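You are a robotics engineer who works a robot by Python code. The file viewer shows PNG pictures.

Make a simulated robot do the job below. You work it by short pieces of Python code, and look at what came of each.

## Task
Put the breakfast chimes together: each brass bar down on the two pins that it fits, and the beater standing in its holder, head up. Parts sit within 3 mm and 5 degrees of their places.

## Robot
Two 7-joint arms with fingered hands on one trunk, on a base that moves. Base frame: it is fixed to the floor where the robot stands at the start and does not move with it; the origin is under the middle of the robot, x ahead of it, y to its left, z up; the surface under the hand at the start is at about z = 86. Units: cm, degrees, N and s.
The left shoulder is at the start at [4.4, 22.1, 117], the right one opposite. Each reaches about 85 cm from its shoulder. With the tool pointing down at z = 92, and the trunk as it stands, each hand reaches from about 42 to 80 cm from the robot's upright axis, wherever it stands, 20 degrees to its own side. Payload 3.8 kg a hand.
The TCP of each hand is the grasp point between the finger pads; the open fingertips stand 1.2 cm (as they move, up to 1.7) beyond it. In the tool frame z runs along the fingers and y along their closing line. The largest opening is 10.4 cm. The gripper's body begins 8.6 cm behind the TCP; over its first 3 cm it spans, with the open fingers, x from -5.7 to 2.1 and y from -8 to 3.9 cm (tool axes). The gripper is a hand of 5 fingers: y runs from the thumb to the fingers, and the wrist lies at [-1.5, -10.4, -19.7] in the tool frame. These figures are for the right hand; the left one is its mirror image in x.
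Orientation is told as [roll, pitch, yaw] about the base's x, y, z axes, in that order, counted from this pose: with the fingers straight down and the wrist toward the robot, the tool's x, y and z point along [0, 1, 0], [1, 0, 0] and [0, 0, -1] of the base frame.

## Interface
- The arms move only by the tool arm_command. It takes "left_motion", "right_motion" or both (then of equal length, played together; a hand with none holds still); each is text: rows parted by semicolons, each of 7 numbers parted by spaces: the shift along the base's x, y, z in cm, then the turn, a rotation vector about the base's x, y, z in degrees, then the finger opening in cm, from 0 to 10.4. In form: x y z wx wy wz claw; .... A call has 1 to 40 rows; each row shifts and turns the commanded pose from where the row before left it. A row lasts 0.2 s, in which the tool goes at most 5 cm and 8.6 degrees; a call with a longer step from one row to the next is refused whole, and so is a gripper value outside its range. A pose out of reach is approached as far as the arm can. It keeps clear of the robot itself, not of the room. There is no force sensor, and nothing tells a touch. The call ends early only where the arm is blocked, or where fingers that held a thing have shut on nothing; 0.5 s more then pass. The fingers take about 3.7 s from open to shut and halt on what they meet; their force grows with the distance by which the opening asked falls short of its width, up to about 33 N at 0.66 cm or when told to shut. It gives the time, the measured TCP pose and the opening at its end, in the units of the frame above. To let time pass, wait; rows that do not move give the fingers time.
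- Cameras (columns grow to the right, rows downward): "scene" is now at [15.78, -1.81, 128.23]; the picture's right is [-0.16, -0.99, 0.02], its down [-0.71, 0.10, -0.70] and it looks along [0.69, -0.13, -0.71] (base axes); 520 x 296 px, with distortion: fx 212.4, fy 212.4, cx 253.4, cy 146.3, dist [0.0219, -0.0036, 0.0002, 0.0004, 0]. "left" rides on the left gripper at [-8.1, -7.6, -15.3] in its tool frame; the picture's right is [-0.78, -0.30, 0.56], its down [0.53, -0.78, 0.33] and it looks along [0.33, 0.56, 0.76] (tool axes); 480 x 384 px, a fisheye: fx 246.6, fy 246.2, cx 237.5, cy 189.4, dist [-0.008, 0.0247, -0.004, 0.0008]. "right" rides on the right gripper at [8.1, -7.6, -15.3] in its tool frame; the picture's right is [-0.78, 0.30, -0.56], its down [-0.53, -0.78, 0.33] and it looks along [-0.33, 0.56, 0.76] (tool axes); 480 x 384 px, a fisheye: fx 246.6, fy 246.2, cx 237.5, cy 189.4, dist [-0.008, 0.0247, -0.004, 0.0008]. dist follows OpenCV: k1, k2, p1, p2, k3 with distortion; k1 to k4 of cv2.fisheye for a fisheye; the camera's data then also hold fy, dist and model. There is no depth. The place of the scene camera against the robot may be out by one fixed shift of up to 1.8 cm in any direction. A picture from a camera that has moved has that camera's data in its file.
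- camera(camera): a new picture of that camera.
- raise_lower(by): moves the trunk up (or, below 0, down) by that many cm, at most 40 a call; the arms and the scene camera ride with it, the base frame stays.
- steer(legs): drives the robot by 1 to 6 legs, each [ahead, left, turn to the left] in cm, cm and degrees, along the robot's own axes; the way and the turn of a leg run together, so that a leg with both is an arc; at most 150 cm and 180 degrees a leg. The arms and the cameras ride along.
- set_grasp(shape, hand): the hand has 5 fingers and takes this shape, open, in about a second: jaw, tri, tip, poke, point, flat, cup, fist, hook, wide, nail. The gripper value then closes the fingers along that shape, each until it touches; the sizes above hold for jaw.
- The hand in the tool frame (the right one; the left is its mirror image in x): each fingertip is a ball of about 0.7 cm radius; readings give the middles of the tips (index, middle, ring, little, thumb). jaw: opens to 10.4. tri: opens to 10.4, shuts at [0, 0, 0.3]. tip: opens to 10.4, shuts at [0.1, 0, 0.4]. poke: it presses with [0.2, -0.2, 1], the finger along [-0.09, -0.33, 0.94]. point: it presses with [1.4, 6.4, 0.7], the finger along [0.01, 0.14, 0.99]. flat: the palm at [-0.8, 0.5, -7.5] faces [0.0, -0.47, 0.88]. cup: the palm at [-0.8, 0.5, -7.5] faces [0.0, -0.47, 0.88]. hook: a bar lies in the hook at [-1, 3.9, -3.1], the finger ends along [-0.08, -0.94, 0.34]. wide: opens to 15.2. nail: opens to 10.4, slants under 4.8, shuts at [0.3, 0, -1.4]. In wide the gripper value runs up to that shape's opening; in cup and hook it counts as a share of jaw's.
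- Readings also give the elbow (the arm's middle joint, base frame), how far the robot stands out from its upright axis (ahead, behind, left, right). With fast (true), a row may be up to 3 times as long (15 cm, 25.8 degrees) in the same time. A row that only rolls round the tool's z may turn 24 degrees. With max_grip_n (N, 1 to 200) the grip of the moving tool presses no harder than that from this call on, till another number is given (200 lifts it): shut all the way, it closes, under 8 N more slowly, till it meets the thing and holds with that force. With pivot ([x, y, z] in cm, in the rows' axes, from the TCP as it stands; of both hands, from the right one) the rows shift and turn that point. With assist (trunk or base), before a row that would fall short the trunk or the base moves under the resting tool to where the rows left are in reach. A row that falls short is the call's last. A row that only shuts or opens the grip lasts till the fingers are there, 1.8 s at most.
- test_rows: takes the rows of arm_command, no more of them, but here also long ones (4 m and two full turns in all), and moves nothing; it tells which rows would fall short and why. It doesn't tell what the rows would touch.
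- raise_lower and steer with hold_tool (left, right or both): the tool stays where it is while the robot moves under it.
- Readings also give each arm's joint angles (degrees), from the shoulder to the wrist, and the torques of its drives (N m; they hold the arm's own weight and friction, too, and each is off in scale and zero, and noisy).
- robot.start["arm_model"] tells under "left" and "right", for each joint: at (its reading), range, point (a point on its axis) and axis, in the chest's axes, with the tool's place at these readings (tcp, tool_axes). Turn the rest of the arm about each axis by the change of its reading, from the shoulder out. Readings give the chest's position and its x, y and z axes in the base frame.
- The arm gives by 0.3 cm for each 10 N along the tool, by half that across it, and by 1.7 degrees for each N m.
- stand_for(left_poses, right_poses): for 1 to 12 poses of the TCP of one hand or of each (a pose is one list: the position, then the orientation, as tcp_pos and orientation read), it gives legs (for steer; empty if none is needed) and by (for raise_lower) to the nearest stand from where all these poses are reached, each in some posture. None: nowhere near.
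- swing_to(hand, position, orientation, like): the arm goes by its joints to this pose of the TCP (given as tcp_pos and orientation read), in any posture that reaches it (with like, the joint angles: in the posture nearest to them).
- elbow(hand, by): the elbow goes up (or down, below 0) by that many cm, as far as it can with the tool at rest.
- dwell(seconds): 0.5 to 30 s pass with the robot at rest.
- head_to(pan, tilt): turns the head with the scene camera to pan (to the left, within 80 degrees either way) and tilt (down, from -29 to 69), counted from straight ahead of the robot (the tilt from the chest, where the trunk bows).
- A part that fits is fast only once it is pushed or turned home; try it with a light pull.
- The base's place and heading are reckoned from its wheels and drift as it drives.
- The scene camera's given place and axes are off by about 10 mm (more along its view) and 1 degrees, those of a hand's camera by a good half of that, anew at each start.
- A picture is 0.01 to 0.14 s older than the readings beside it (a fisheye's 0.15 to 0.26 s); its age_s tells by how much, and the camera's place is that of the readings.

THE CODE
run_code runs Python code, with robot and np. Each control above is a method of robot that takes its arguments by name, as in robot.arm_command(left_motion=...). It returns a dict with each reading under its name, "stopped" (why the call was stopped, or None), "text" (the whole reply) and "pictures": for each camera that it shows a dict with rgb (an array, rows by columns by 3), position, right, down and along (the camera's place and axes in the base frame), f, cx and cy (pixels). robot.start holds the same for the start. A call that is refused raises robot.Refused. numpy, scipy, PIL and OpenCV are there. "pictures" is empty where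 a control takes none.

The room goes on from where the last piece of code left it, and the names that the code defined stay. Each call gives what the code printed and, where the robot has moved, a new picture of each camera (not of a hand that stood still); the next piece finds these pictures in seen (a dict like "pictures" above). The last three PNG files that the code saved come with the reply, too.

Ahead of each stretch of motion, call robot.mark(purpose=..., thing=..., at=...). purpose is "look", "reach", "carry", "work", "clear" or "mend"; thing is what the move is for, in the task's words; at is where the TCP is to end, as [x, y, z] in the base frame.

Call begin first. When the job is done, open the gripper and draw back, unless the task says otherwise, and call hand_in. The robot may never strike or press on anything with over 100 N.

Request:
begin()

```text
The code runs in /workdir/runs/start0.
time_s: 0.0
left_tcp_pos: [55.64, 13.78, 121.29]
left_orientation: [0.1, 0.0, 0.0]
left_grip_width: 10.36
left_shape: jaw
left_fingertips: [[-0.62, 5.8, 0.31], [1.06, 5.95, 0.35], [2.8, 5.98, -0.09], [4.31, 5.65, -1.89], [-0.01, -5.91, 0.19]]
left_joint angles: [91.4, 25.4, -39.4, 90.6, 49.0, -113.3, 39.0]
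left_joint torques: [14.94, 0.48, 5.66, 1.6, -0.57, 0.61, -0.07]
left_elbow: [31.62, 33.01, 116.99]
right_tcp_pos: [39.78, -26.05, 114.65]
right_orientation: [0.0, 0.0, 0.0]
right_grip_width: 10.36
right_shape: jaw
right_fingertips: [[0.65, 5.83, 0.27], [-1.13, 5.92, 0.41], [-2.76, 5.93, 0.02], [-4.36, 5.67, -1.89], [-0.01, -5.91, 0.24]]
right_joint angles: [16.6, 110.3, 20.3, 131.8, 98.4, -72.0, 48.7]
right_joint torques: [5.6, 5.31, 6.82, -5.63, -0.6, 0.41, -0.03]
right_elbow: [4.81, -48.96, 128.44]
trunk travel left (down, up): [-24.6, 21.0]
robot x, y, heading: [0.05, 0.17, -0.3]
stands out: [63.3, 32.1, 40.8, 56.9]
chest position: [0.37, 0.03, 117.5]
chest axes: [[0.9932, 0.0, -0.1168], [0.0, 1.0, 0.0], [0.1168, 0.0, 0.9932]]
head pan, tilt: [-9.3, 38.9]
at 0 s; pictures: scene, right, left
```

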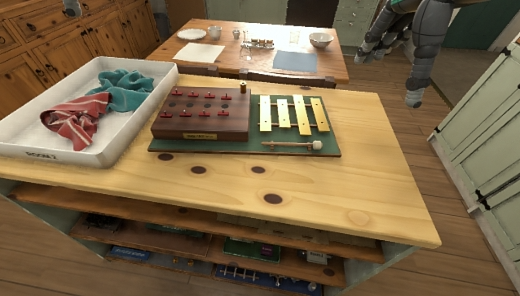

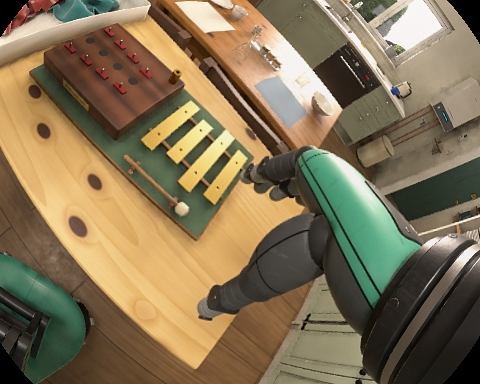

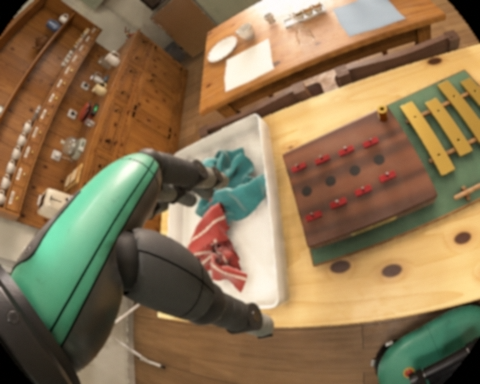

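```python
from PIL import Image
import cv2
S=robot.start
print(S.keys())
P=S['pictures']
for k in P:
    print(k,{a:(b if a!='rgb' else b.shape) for a,b in P[k].items()})
def crop(p,box,s,name):
    im=Image.fromarray(p['rgb']).crop(box).resize(((box[2]-box[0])*s,(box[3]-box[1])*s),Image.BICUBIC); im.save(name)
crop(P['scene'],(140,70,350,170),6,'a.png')
crop(P['right'],(20,10,270,250),5,'b.png')
crop(P['left'],(270,60,480,280),5,'c.png')
print(S['arm_model'])
```

```text
dict_keys(['stopped', 'text', 'time_s', 'left_tcp_pos', 'left_orientation', 'left_grip_width', 'left_shape', 'left_fingertips', 'left_joint angles', 'left_joint torques', 'left_elbow', 'right_tcp_pos', 'right_orientation', 'right_grip_width', 'right_shape', 'right_fingertips', 'right_joint angles', 'right_joint torques', 'right_elbow', 'trunk travel left (down, up)', 'robot x, y, heading', 'stands out', 'chest position', 'chest axes', 'head pan, tilt', 'pictures', 'arm_model'])
scene {'position': array([ 15.78,  -1.81, 128.23]), 'right': array([-0.1605, -0.9869,  0.0188]), 'down': array([-0.7058,  0.1014, -0.7011]), 'along': array([ 0.69  , -0.1258, -0.7128]), 'f': 212.4, 'cx': 253.4, 'cy': 146.3, 'fy': 212.4, 'dist': array([ 0.0219, -0.0036,  0.0002,  0.0004,  0.    ]), 'model': 'radial', 'age_s': 0.105, 'rgb': (296, 520, 3)}
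right {'position': array([ 32.1 , -17.84, 129.96]), 'right': array([ 0.2952, -0.7756,  0.5579]), 'down': array([-0.7773, -0.5345, -0.332 ]), 'along': array([ 0.5557, -0.3356, -0.7607]), 'f': 246.6, 'cx': 237.5, 'cy': 189.4, 'fy': 246.2, 'dist': array([-0.008 ,  0.0247, -0.004 ,  0.0008]), 'model': 'fisheye', 'age_s': 0.214, 'rgb': (384, 480, 3)}
left {'position': array([ 48.07,   5.5 , 136.6 ]), 'right': array([-0.2951, -0.7761, -0.5573]), 'down': array([-0.7774,  0.5341, -0.3321]), 'along': array([ 0.5554,  0.3353, -0.761 ]), 'f': 246.6, 'cx': 237.5, 'cy': 189.4, 'fy': 246.2, 'dist': array([-0.008 ,  0.0247, -0.004 ,  0.0008]), 'model': 'fisheye', 'age_s': 0.233, 'rgb': (384, 480, 3)}
{'left': {'at': [91.45, 25.42, -39.36, 90.62, 48.96, -113.33, 38.97], 'range': [[-66.0, 170.0], [-23.0, 147.0], [-147.0, 147.0], [2.0, 144.0], [-164.0, 164.0], [-115.0, 115.0], [-172.0, 172.0]], 'point': [[3.97, 15.21, 0.02], [3.97, 22.12, 0.02], [11.88, 25.88, 0.22], [31.08, 32.96, 3.0], [36.31, 28.15, 11.28], [41.72, 15.27, 28.66], [45.52, 15.27, 24.69]], 'axis': [[0.0, -1.0, 0.0], [-0.0255, 0.0, 0.9997], [-0.9029, -0.4293, -0.023], [0.348, -0.6983, -0.6255], [-0.2426, 0.5774, -0.7796], [-0.4546, -0.7776, -0.4344], [-0.6909, 0.0, 0.723]], 'slides': [False, False, False, False, False, False, False], 'tcp': [54.39, 13.77, 10.29], 'tool_axes': [[-0.0001, 1.0, -0.0001], [0.9932, 0.0002, 0.1167], [0.1167, -0.0001, -0.9932]]}, 'right': {'at': [16.59, 110.31, 20.31, 131.77, 98.39, -72.04, 48.71], 'range': [[-66.0, 170.0], [-23.0, 147.0], [-147.0, 147.0], [2.0, 144.0], [-164.0, 164.0], [-115.0, 115.0], [-172.0, 172.0]], 'point': [[3.97, -15.2, 0.02], [3.97, -22.1, 0.02], [3.1, -30.32, 2.94], [3.46, -49.13, 11.45], [11.83, -43.47, 15.54], [26.7, -27.53, 20.25], [30.5, -27.53, 16.27]], 'axis': [[0.0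, -1.0, 0.0], [-0.9583, 0.0, -0.2857], [-0.0992, -0.9378, 0.3327], [-0.5839, 0.3256, 0.7437], [0.667, 0.7146, 0.2109], [0.543, -0.66, 0.5192], [0.691, -0.0001, -0.7229]], 'slides': [False, False, False, False, False, False, False], 'tcp': [39.38, -26.03, 1.88], 'tool_axes': [[0.0002, 1.0, 0.0], [0.9932, -0.0002, 0.1168], [0.1168, 0.0, -0.9932]]}}
at 0 s; pictures: a.png, b.png, c.png
```

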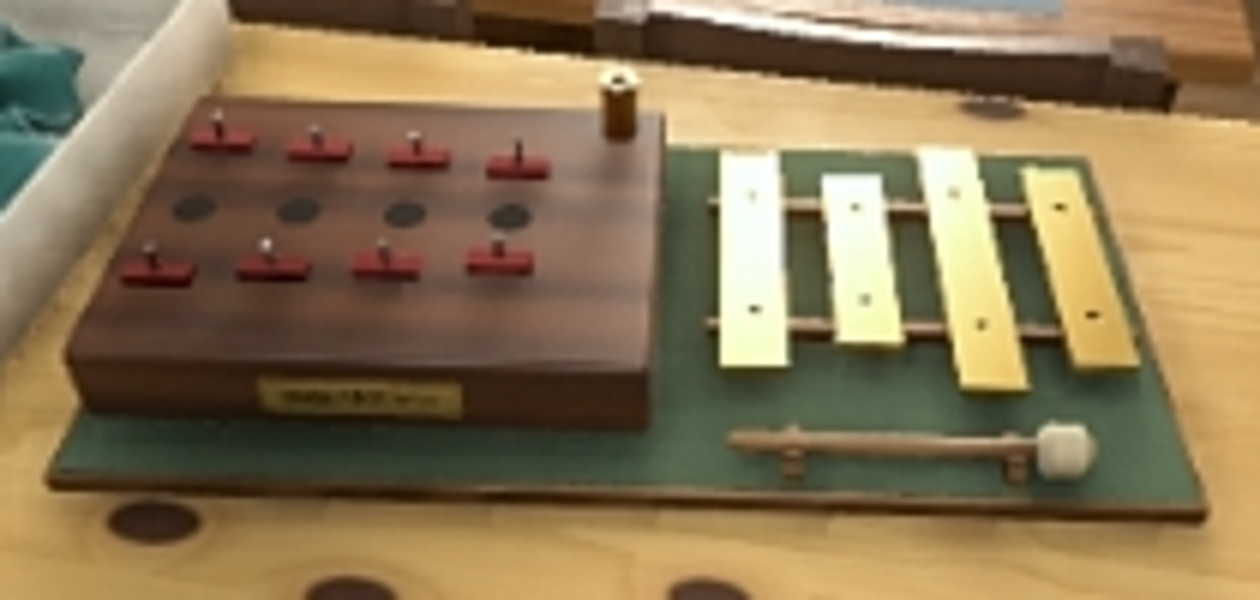

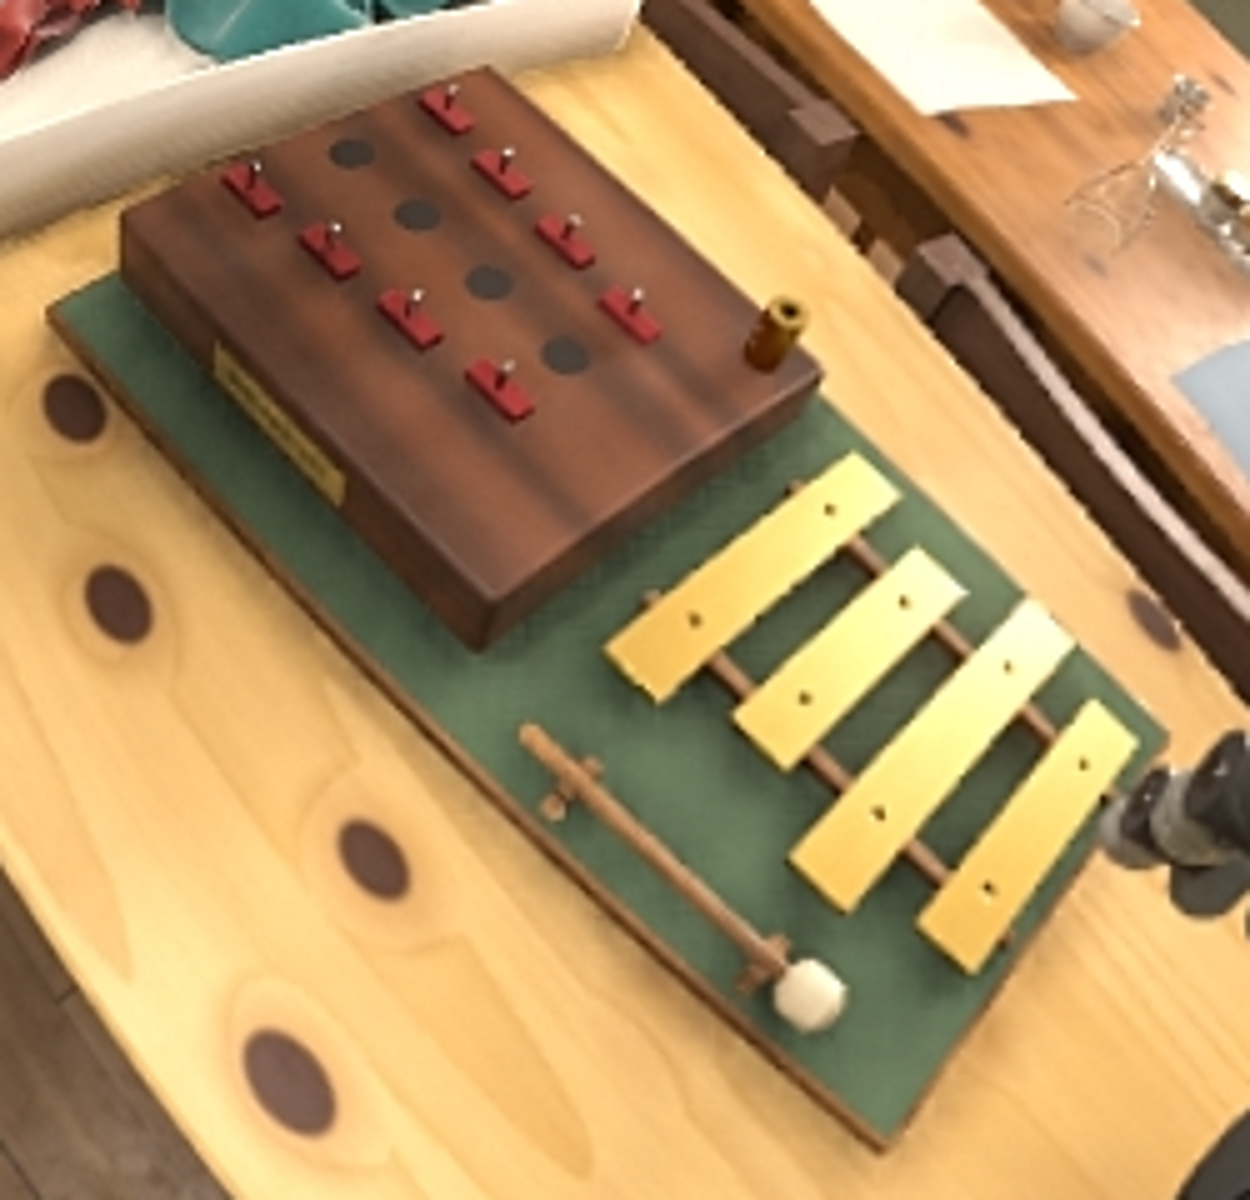

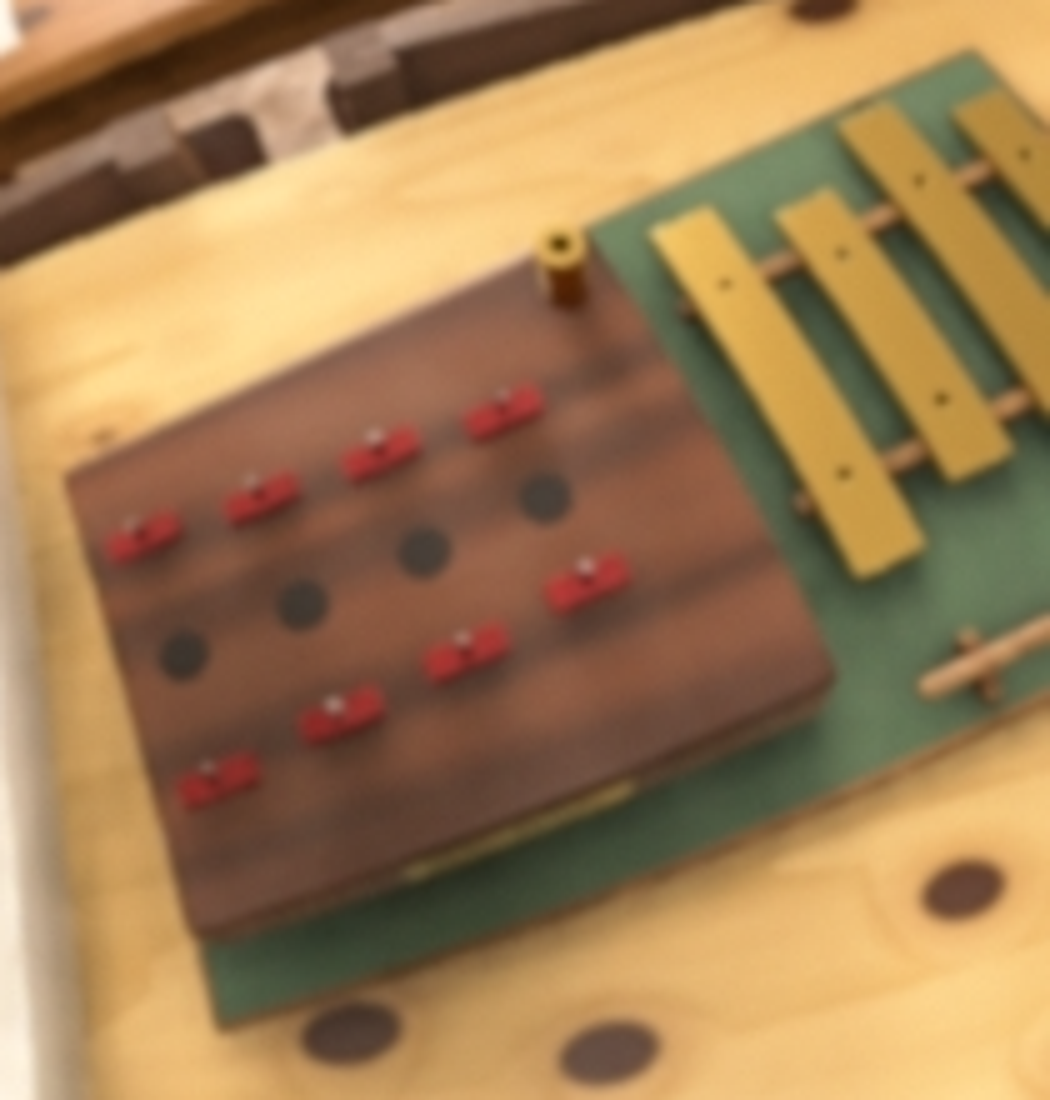

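```python
from scipy.spatial.transform import Rotation as Rot
from scipy.optimize import least_squares
from PIL import ImageDraw
np.set_printoptions(precision=2,suppress=True,linewidth=150)
def avg(cam,n=6):
    ps=[robot.camera(camera=cam) for i in range(n)]
    p=dict(ps[-1]['pictures'][cam]); p['rgb']=np.round(np.mean([q['pictures'][cam]['rgb'].astype(float) for q in ps],0)).astype(np.uint8)
    p['read']={k:v for k,v in ps[-1].items() if k!='pictures'}
    return p
def camR(p):
    R=np.array([p['right'],p['down'],p['along']]).T
    u,s,vt=np.linalg.svd(R); return u@vt
def proj_c(p,X):
    X=np.atleast_2d(X)
    if p['model']=='fisheye':
        r=np.hypot(X[:,0],X[:,1])+1e-12; th=np.arctan2(r,X[:,2]); k=p['dist']
        td=th*(1+k[0]*th**2+k[1]*th**4+k[2]*th**6+k[3]*th**8)
        return np.c_[p['cx']+p['f']*td*X[:,0]/r,p['cy']+p['fy']*td*X[:,1]/r]
    x=X[:,0]/X[:,2];y=X[:,1]/X[:,2];r2=x*x+y*y;k1,k2,p1,p2,k3=p['dist']
    d=1+k1*r2+k2*r2**2+k3*r2**3
    return np.c_[p['cx']+p['f']*(x*d+2*p1*x*y+p2*(r2+2*x*x)),p['cy']+p['fy']*(y*d+p1*(r2+2*y*y)+2*p2*x*y)]
def ray_c(p,uv):
    uv=np.array(uv,float).reshape(-1,2)
    if p['model']=='fisheye':
        x=(uv[:,0]-p['cx'])/p['f'];y=(uv[:,1]-p['cy'])/p['fy'];td=np.hypot(x,y)+1e-12;th=td.copy();k=p['dist']
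        for i in range(30): th=td/(1+k[0]*th**2+k[1]*th**4+k[2]*th**6+k[3]*th**8)
        return np.c_[np.sin(th)*x/td,np.sin(th)*y/td,np.cos(th)]
    K=np.array([[p['f'],0,p['cx']],[0,p['fy'],p['cy']],[0,0,1]])
    n=cv2.undistortPoints(uv.reshape(-1,1,2),K,np.array(p['dist'])).reshape(-1,2)
    d=np.c_[n,np.ones(len(n))]; return d/np.linalg.norm(d,axis=1)[:,None]
V={}
for c in ['scene','right','left']:
    V[c+'0']=avg(c,8); V[c+'0']['cam']=c
print(V['scene0']['read'])
def crop(p,box,s,name,pts=None,grid=10):
    im=Image.fromarray(p['rgb']).crop(box).resize(((box[2]-box[0])*s,(box[3]-box[1])*s),Image.BICUBIC)
    d=ImageDraw.Draw(im)
    if pts is not None:
        for u,v in pts:
            x=(u+.5-box[0])*s;y=(v+.5-box[1])*s
            d.line([x-4,y,x+4,y],fill=(0,255,255));d.line([x,y-4,x,y+4],fill=(0,255,255))
    im.save(name)
crop(V['scene0'],(140,70,350,170),7,'a.png')
crop(V['right0'],(20,10,200,150),8,'b.png')
crop(V['right0'],(110,90,270,250),8,'c.png')
```

```text
{'stopped': None, 'text': 'taken', 'taken': ''}
at 0 s; pictures: a.png, b.png, c.png
```

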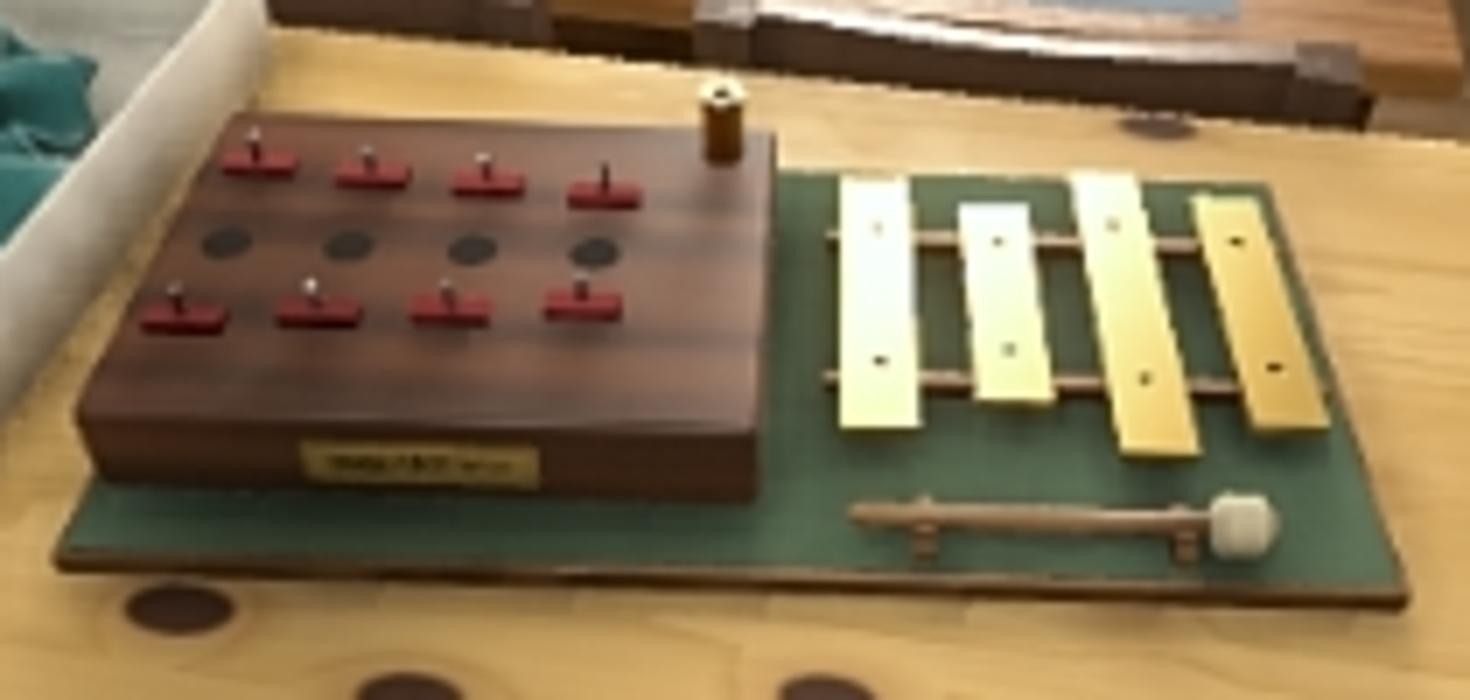

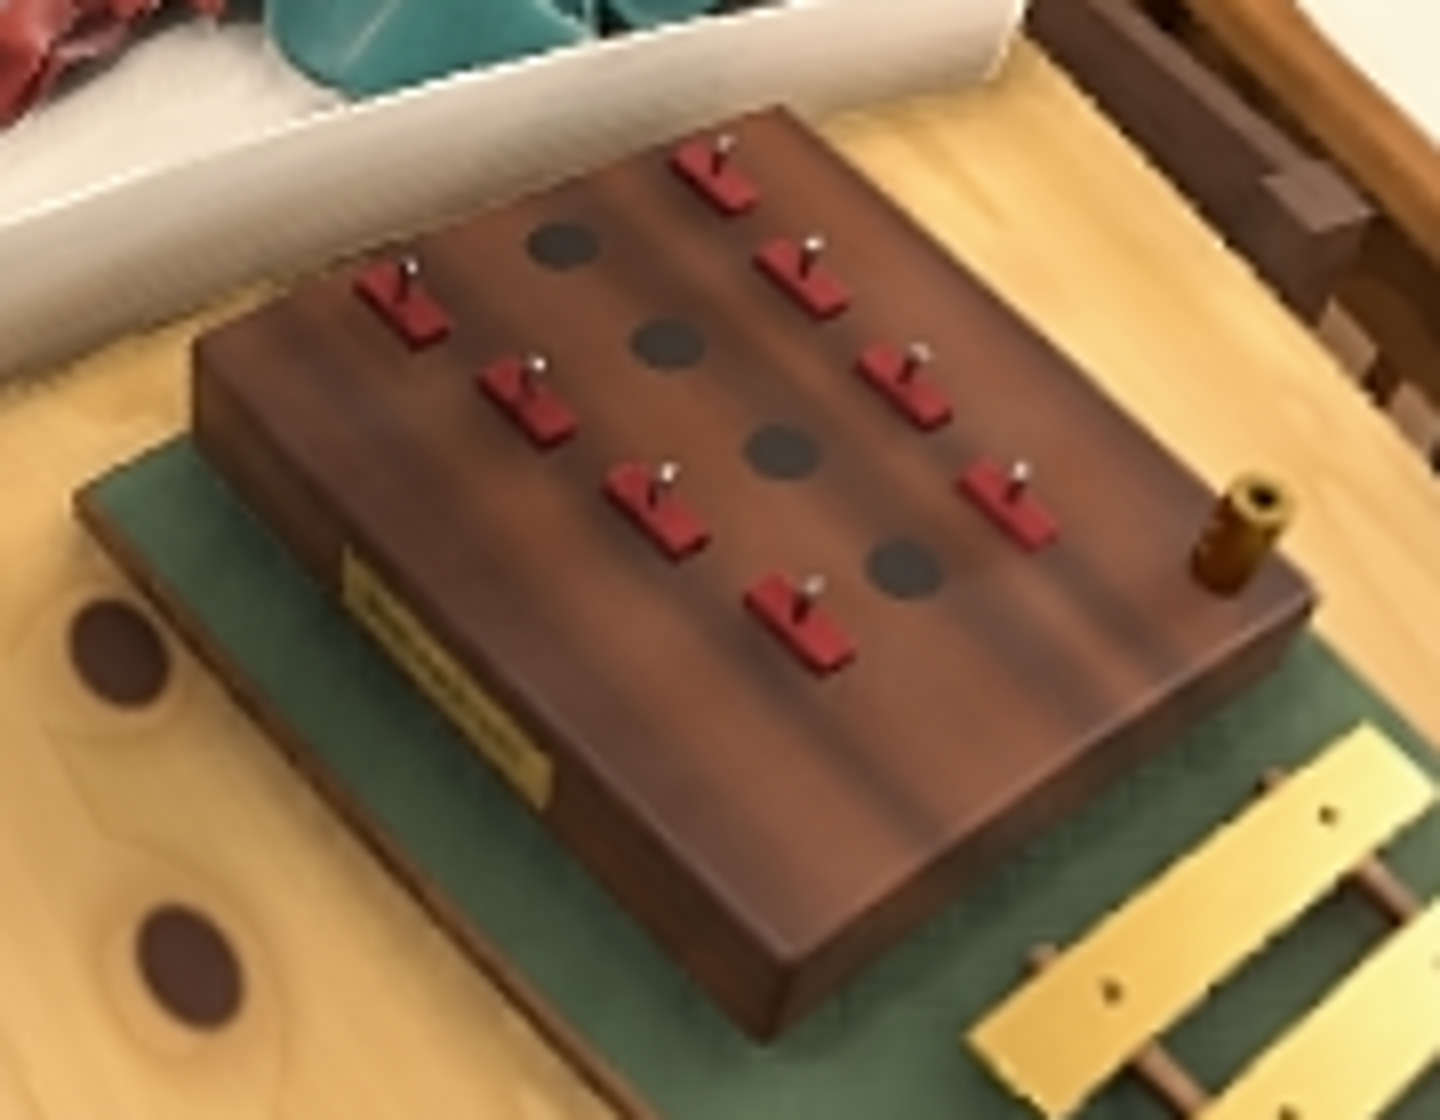

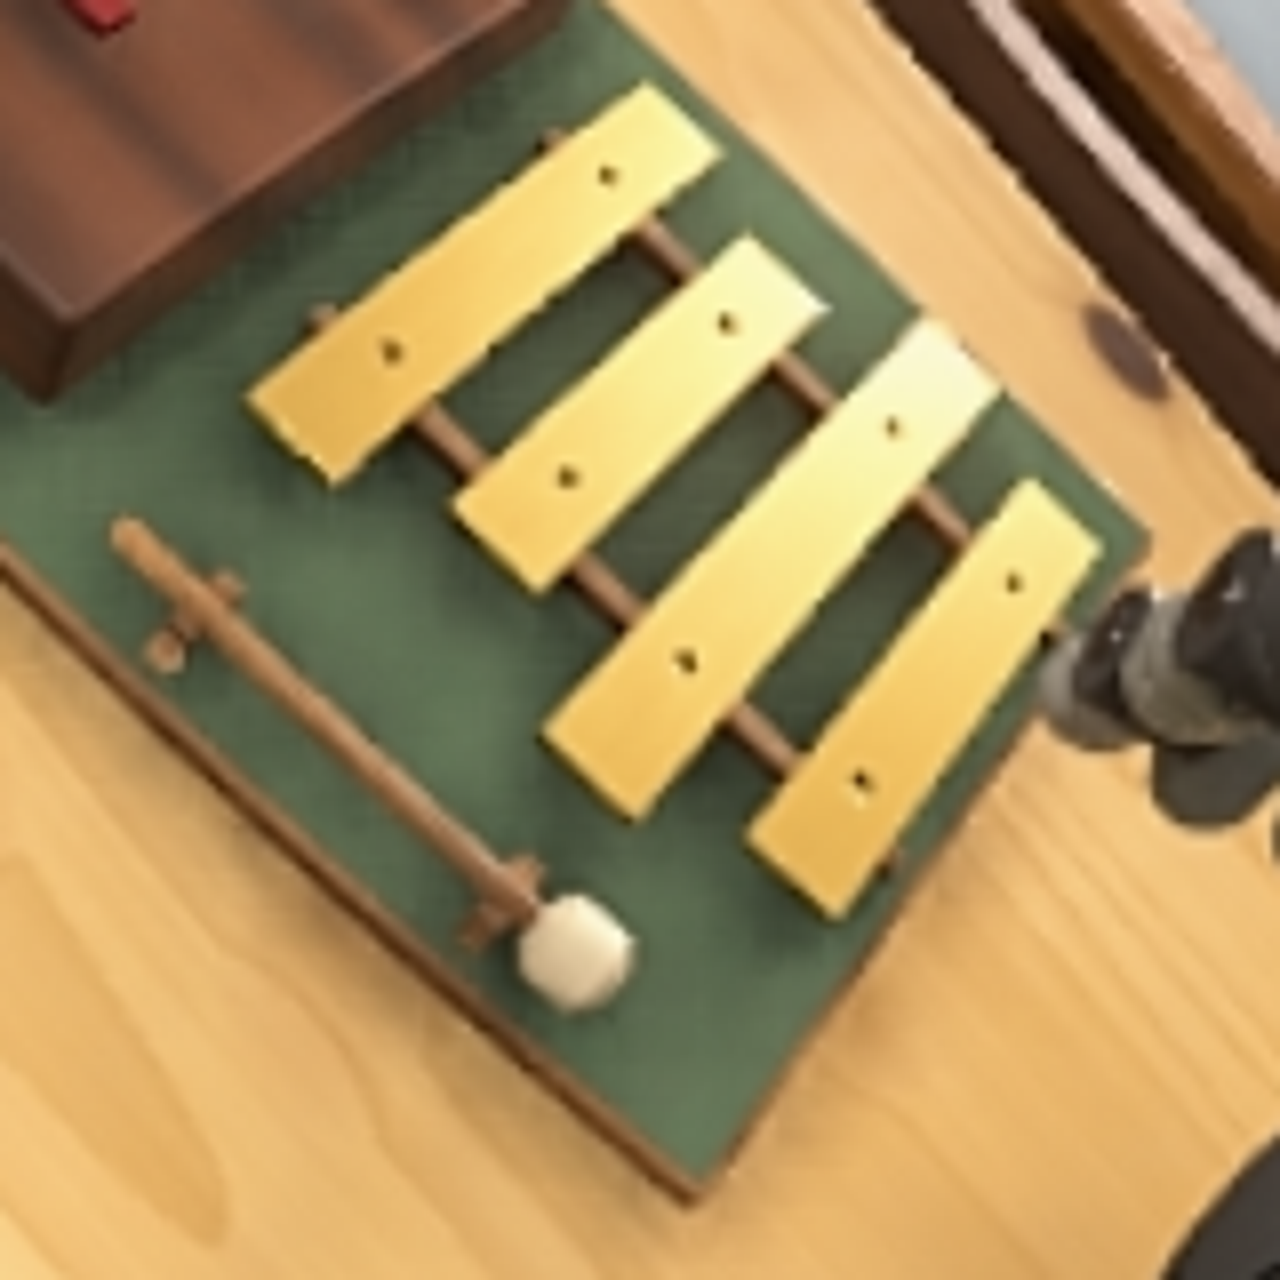

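```python
crop(V['left0'],(275,95,445,275),7,'a.png')
crop(V['left0'],(380,55,480,215),8,'b.png')
```

```text
at 0 s; pictures: a.png, b.png
```

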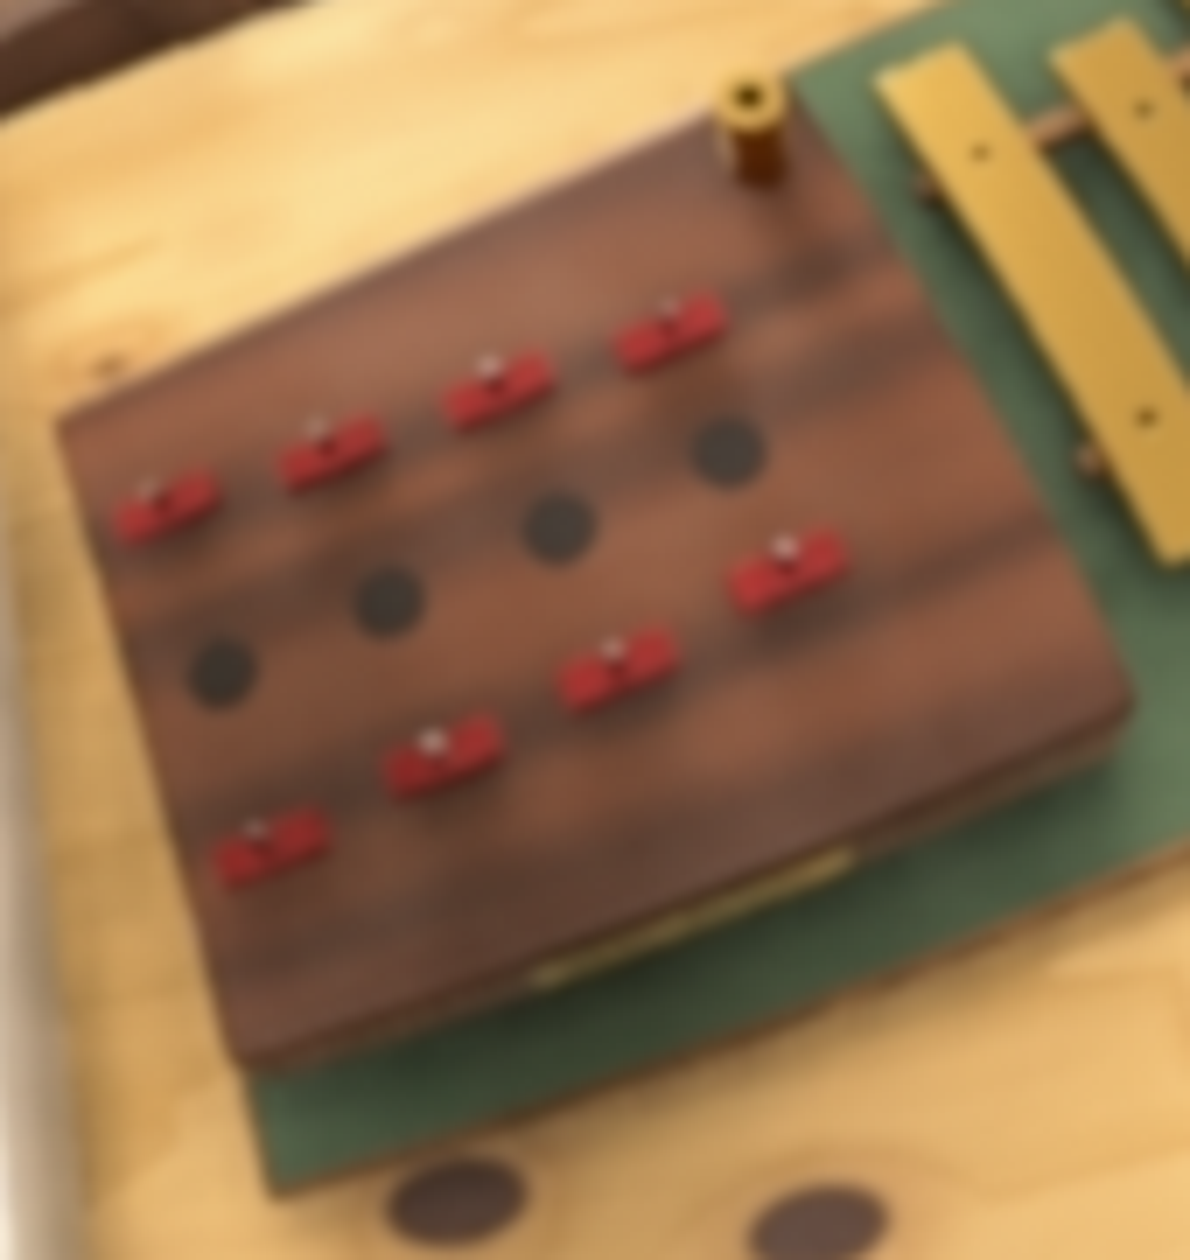

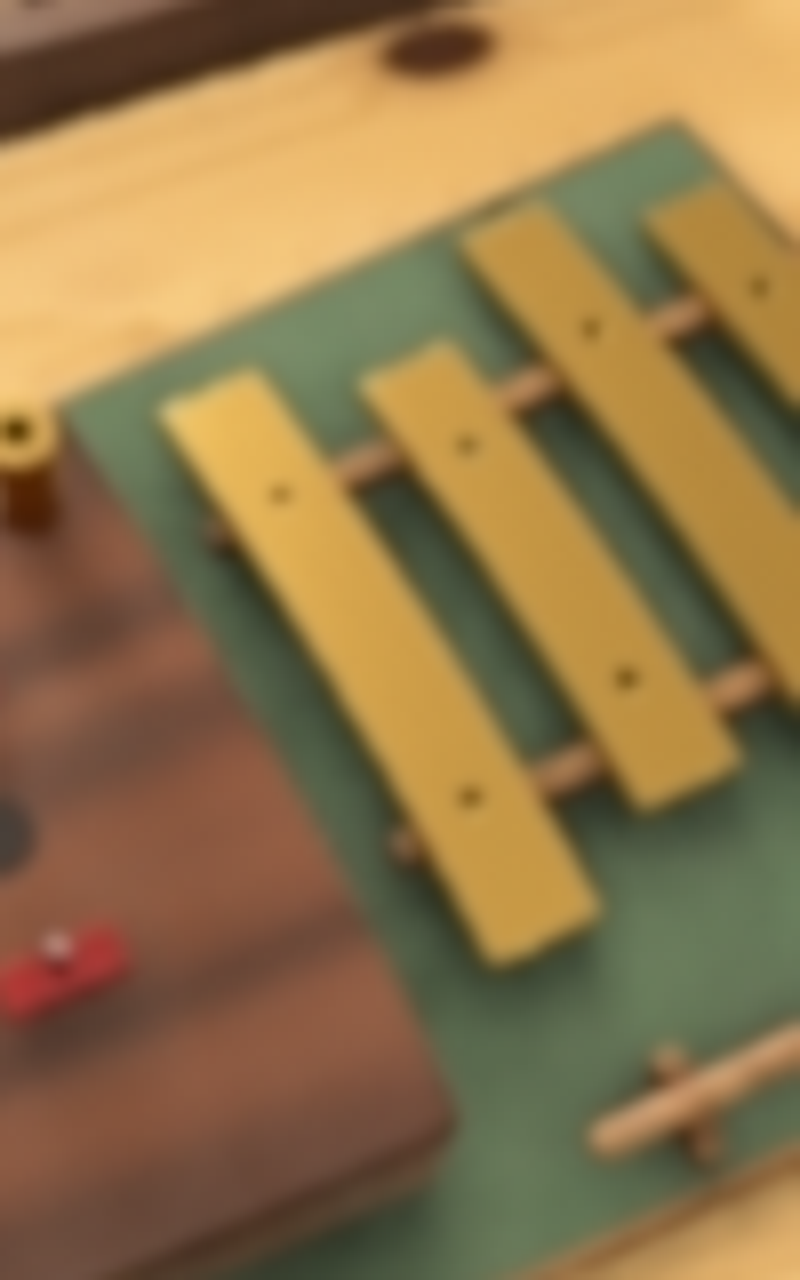

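```python
OBS={}
def add(view,box,s,d,w=1.0):
    for n,(x,y) in d.items():
        OBS[(view,n)]=(x/s+box[0]-.5,y/s+box[1]-.5,w)
add('scene0',(140,70),7,dict(Af=(877,228),An=(880,360),Bf=(997,241),Bn=(1008,349),Cf=(1112,224),Cn=(1145,378),Df=(1236,241),Dn=(1274,367),
  d1=(227,243),d2=(348,246),d3=(472,249),d4=(594,252),H=(722,94),K1=(180,608),
  p1f=(253,135),p2f=(367,153),p3f=(485,159),p1n=(175,290),p2n=(311,286),p3n=(446,286),p4n=(581,279)))
add('scene0',(140,70),7,dict(head=(1244,526),Afl=(839,176),Afr=(907,177),Anl=(840,426),Anr=(921,427),Bfl=(958,203),Bfr=(1027,204),Bnl=(976,400),Bnr=(1056,402),Cfl=(1069,172),Cfr=(1136,173),Cnl=(1120,453),Cnr=(1202,454),Dfl=(1191,196),Dfr=(1259,198),Dnl=(1253,427),Dnr=(1331,427)),.5)
add('right0',(20,10),8,dict(d1=(563,245),d2=(668,344),d3=(781,452),d4=(905,569),H=(1262,497),K1=(119,653),K2=(189,966),
  p1f=(726,144),p2f=(813,244),p3f=(919,352),p4f=(1021,470),p1n=(410,267),p2n=(538,365),p3n=(668,472),p4n=(814,585)))
add('right0',(110,90),8,dict(Af=(608,175),An=(392,351),Bf=(727,322),Bn=(568,476),Cf=(893,426),Cn=(686,661),Df=(1014,582),Dn=(861,780),K4=(1127,352)))
add('right0',(110,90),8,dict(head=(576,952),Afl=(646,81),Afr=(723,153),Anl=(247,398),Anr=(331,487),Bfl=(748,233),Bfr=(829,307),Bnl=(453,507),Bnr=(538,594),Cfl=(927,314),Cfr=(1002,386),Cnl=(543,735),Cnr=(635,821),Dfl=(1029,477),Dfr=(1103,546),Dnl=(748,837),Dnr=(837,919)),.5)
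add('left0',(275,95),7,dict(d1=(222,673),d2=(388,602),d3=(559,528),d4=(728,452),H=(748,97),K1=(456,1201),K2=(818,1228),
  p1f=(149,490),p2f=(318,430),p3f=(489,368),p4f=(668,309),p1n=(255,830),p2n=(433,741),p3n=(613,652),p4n=(785,548)))
add('left0',(380,55),8,dict(Af=(280,494),An=(470,796),Bf=(467,445),Bn=(626,678),Cf=(591,328),Df=(759,288),K4=(437,49)))
add('left0',(380,55),8,dict(Afl=(157,411),Afr=(255,367),Anl=(493,972),Anr=(603,916),Bfl=(357,380),Bfr=(450,337),Bnl=(642,816),Bnr=(744,762),Cfl=(458,237),Cfr=(545,199),Dfl=(640,215)),.5)
CAMS=['scene','right','left']
CE={c:np.zeros(6) for c in CAMS}   # rot(deg, cam axes), shift(cm, cam axes)
VE={}
def pose(p,ce=None,ve=None):
    e=(CE[p['cam']] if ce is None else ce)
    if ve is not None: e=e+ve
    R=camR(p); return R@Rot.from_rotvec(np.radians(e[:3])).as_matrix(), p['position']+R@e[3:]
def proj(p,X,ce=None,ve=None):
    R,t=pose(p,ce,ve); return proj_c(p,(np.atleast_2d(X)-t)@R)
def ray(p,uv,ve=None):
    R,t=pose(p,None,ve); return t,ray_c(p,uv)@R.T
def onz(p,uv,z,ve=None):
    t,d=ray(p,uv,ve); return t+d*((z-t[2])/d[:,2])[:,None]
def tri(n):
    A=np.zeros((3,3));b=np.zeros(3)
    for (v,m),o in OBS.items():
        if m==n:
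            t,d=ray(V[v],o[:2]);d=d[0];M=np.eye(3)-np.outer(d,d);A+=M;b+=M@t
    return np.linalg.solve(A,b)
X={}
def bundle(extra=None,verbose=True):
    global X
    from collections import Counter
    cnt=Counter(m for v,m in OBS); names=sorted(n for n in cnt if cnt[n]>1)
    views=sorted({v for v,m in OBS})
    x0=np.concatenate([np.concatenate([CE[c] for c in CAMS]),np.zeros(6*len(views))]+[tri(n) for n in names])
    byv={v:[(names.index(m),o) for (vv,m),o in OBS.items() if vv==v and m in names] for v in views}
    def unpack(x):
        return {c:x[6*i:6*i+6] for i,c in enumerate(CAMS)},{v:x[18+6*i:24+6*i] for i,v in enumerate(views)},x[18+6*len(views):].reshape(-1,3)
    def f(x):
        ce,ve,XX=unpack(x);r=[]
        for v in views:
            idx=[i for i,o in byv[v]];o=np.array([o for i,o in byv[v]])
            r.append(((proj(V[v],XX[idx],ce[V[v]['cam']],ve[v])-o[:,:2])*o[:,2:]/0.25).ravel())
        for c in CAMS:
            s=np.array([.6,.6,.6,.7,.7,1.]) if c=='scene' else np.array([.35,.35,.35,.35,.35,.45])
            r.append(ce[c]/s)
        for v in views: r.append(ve[v]/np.array([.05,.05,.05,.03,.03,.03]))
        D=dict(zip(names,XX))
        for grp,sg in [([n for n in names if n[0] in 'ABCD' and n[1] in 'fn'],.03),([n for n in names if n[0]=='d'],.01),([n for n in names if n[0]=='p'],.02),([n for n in names if n[0]=='K'],.02)]:
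            z=np.array([D[n][2] for n in grp]); r.append((z-z.mean())/sg)
        if extra: r.append(extra(ce,ve,D))
        return np.concatenate(r)
    s=least_squares(f,x0,loss='soft_l1',f_scale=2)
    ce,ve,XX=unpack(s.x); CE.update(ce);VE.update(ve);X=dict(zip(names,XX))
    C=np.linalg.pinv(s.jac.T@s.jac); sd=np.sqrt(np.diag(C))
    if verbose:
        for i,c in enumerate(CAMS): print(c,ce[c],'+-',sd[6*i:6*i+6])
        for v in views:
            idx=[i for i,o in byv[v]];o=np.array([o for i,o in byv[v]]);e=proj(V[v],XX[idx],None,ve[v])-o[:,:2]
            print(v,'rms %.2f'%np.sqrt((e**2).mean()),ve[v],[(names[i],ee.round(1)) for i,ee in zip(idx,e) if np.abs(ee).max()>.9])
    return dict(zip(names,sd[18+6*len(views):].reshape(-1,3)))
sd=bundle()
def report():
    for n in X:
        if not(n[0] in 'ABCD' and len(n)==3): print(n,X[n],sd[n])
    for b in ['A','B','C','D','p1','p2','p3','p4']:
        if b+'f' in X and b+'n' in X:
            d=X[b+'f']-X[b+'n'];print(b,'c',(X[b+'f']+X[b+'n'])/2,'sp %.2f ang %.1f'%(np.linalg.norm(d),np.degrees(np.arctan2(d[1],d[0]))),end=' ')
            if b in 'ABCD': print('len %.2f %.2f w %.2f %.2f'%tuple(np.linalg.norm(X[b+i]-X[b+j]) for i,j in [('fl','nl'),('fr','nr'),('fl','fr'),('nl','nr')]),np.mean([X[b+k] for k in ['fl','fr','nl','nr']],0),end='')
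            print()
report()
```

```text
scene [-1.03 -0.01  0.46  1.23 -0.59 -1.08] +- [0.25 0.26 0.21 0.35 0.47 0.43]
right [ 0.16  0.06 -0.06 -0.07 -0.01 -0.65] +- [0.22 0.21 0.22 0.28 0.31 0.44]
left [-0.36 -0.11  0.32  0.11 -0.01  1.2 ] +- [0.25 0.26 0.24 0.34 0.27 0.51]
left0 rms 0.15 [-0.01 -0.    0.01  0.   -0.    0.  ] []
right0 rms 0.18 [ 0.  0. -0. -0. -0. -0.] []
scene0 rms 0.18 [-0.01 -0.    0.    0.   -0.   -0.  ] []
Af [ 71.83 -16.74  89.24] [0.84 0.37 1.  ]
An [ 62.31 -14.93  89.25] [0.67 0.34 1.  ]
Bf [ 69.81 -21.97  89.25] [0.81 0.43 1.  ]
Bn [ 62.24 -20.52  89.24] [0.68 0.4  1.  ]
Cf [ 70.33 -27.69  89.25] [0.82 0.52 1.  ]
Cn [ 59.53 -25.61  89.25] [0.64 0.47 1.  ]
Df [ 68.23 -32.95  89.24] [0.79 0.6  1.  ]
Dn [ 59.48 -31.2   89.25] [0.64 0.56 1.  ]
H [74.28 -9.96 95.3 ] [0.86 0.32 0.9 ]
K1 [55.12 13.26 86.68] [0.56 0.47 1.05]
K2 [49.45  4.76 86.68] [0.48 0.36 1.05]
K4 [ 82.22 -34.46  86.68] [1.05 0.65 1.05]
d1 [70.36 11.52 92.29] [0.8  0.45 0.95]
d2 [69.39  6.51 92.29] [0.78 0.39 0.95]
d3 [68.39  1.44 92.29] [0.76 0.34 0.95]
d4 [67.43 -3.61 92.29] [0.75 0.31 0.95]
head [ 51.02 -26.55  89.09] [0.56 0.5  1.08]
p1f [75.81 10.5  93.9 ] [0.9  0.45 0.92]
p1n [65.14 12.54 93.89] [0.71 0.46 0.92]
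p2f [74.18  5.56 93.9 ] [0.86 0.38 0.92]
p2n [64.66  7.36 93.9 ] [0.7  0.39 0.92]
p3f [72.8   0.57 93.9 ] [0.84 0.33 0.92]
p3n [64.03  2.25 93.9 ] [0.69 0.34 0.92]
p4f [71.14 -4.36 93.9 ] [0.81 0.31 0.92]
p4n [63.71 -2.93 93.9 ] [0.68 0.3  0.92]
A c [ 67.07 -15.83  89.24] sp 9.69 ang -10.8 len 17.75 17.76 w 3.26 3.19 [ 66.99 -15.8   89.25]
B c [ 66.03 -21.25  89.25] sp 7.71 ang -10.9 len 14.13 14.19 w 3.25 3.18 [ 65.98 -21.29  89.24]
C c [ 64.93 -26.65  89.25] sp 11.00 ang -10.9 len 19.90 19.89 w 3.22 3.11 [ 64.87 -26.7   89.25]
D c [ 63.86 -32.08  89.24] sp 8.92 ang -11.3 len 16.22 16.22 w 3.16 3.09 [ 63.82 -32.12  89.24]
p1 c [70.47 11.52 93.9 ] sp 10.87 ang -10.8 
p2 c [69.42  6.46 93.9 ] sp 9.69 ang -10.7 
p3 c [68.41  1.41 93.9 ] sp 8.92 ang -10.9 
p4 c [67.43 -3.65 93.9 ] sp 7.56 ang -10.9
at 0 s; pictures: none, as the robot has not moved
```

```python
print(onz(V['scene0'],[(441,243),(220,208),(2,174),(376,93)],86.6))
print('base in right cam',onz(V['right0'],[(88,315),(60,285),(20,258)],25), onz(V['right0'],[(88,315),(60,285),(20,258)],10))
print('base in left cam',onz(V['left0'],[(378,355),(420,322),(460,307)],25))
rp=[[*X[b+'f']*.5+X[b+'n']*.5,0,0,79] for b in ['A','B','C','D','p1','p2','p3','p4']]
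r=robot.stand_for(right_poses=rp);print(r['text'])
lp=[[52,-21,89,0,0,-11],[74.3,-10,104,-90,0,30]]
r=robot.stand_for(left_poses=lp);print(r['text'])
r=robot.stand_for(left_poses=lp,right_poses=rp);print(r['text'])
crop(V['right0'],(0,0,480,384),3,'a.png');crop(V['scene0'],(0,0,520,296),3,'b.png')
```

```text
[[ 24.18 -41.89  86.6 ]
 [ 38.16  -0.03  86.6 ]
 [ 55.52  50.46  86.6 ]
 [ 74.88 -59.07  86.6 ]]
base in right cam [[ 18.76 -23.97  25.  ]
 [ 23.91  -9.01  25.  ]
 [ 24.12  10.24  25.  ]] [[ 16.91 -24.89  10.  ]
 [ 22.8   -7.79  10.  ]
 [ 23.04  14.19  10.  ]]
base in left cam [[ 19.59  23.03  25.  ]
 [ 24.65   1.95  25.  ]
 [ 21.29 -15.41  25.  ]]
legs: [[7.5, 0.0, 0.0], [0.0, 0.0, 15.0]]
by: -20.0
legs: [[0.0, -7.5, 0.0]]
by: -10.0
legs: None
by: None
at 0 s; pictures: scene, a.png, b.png
```

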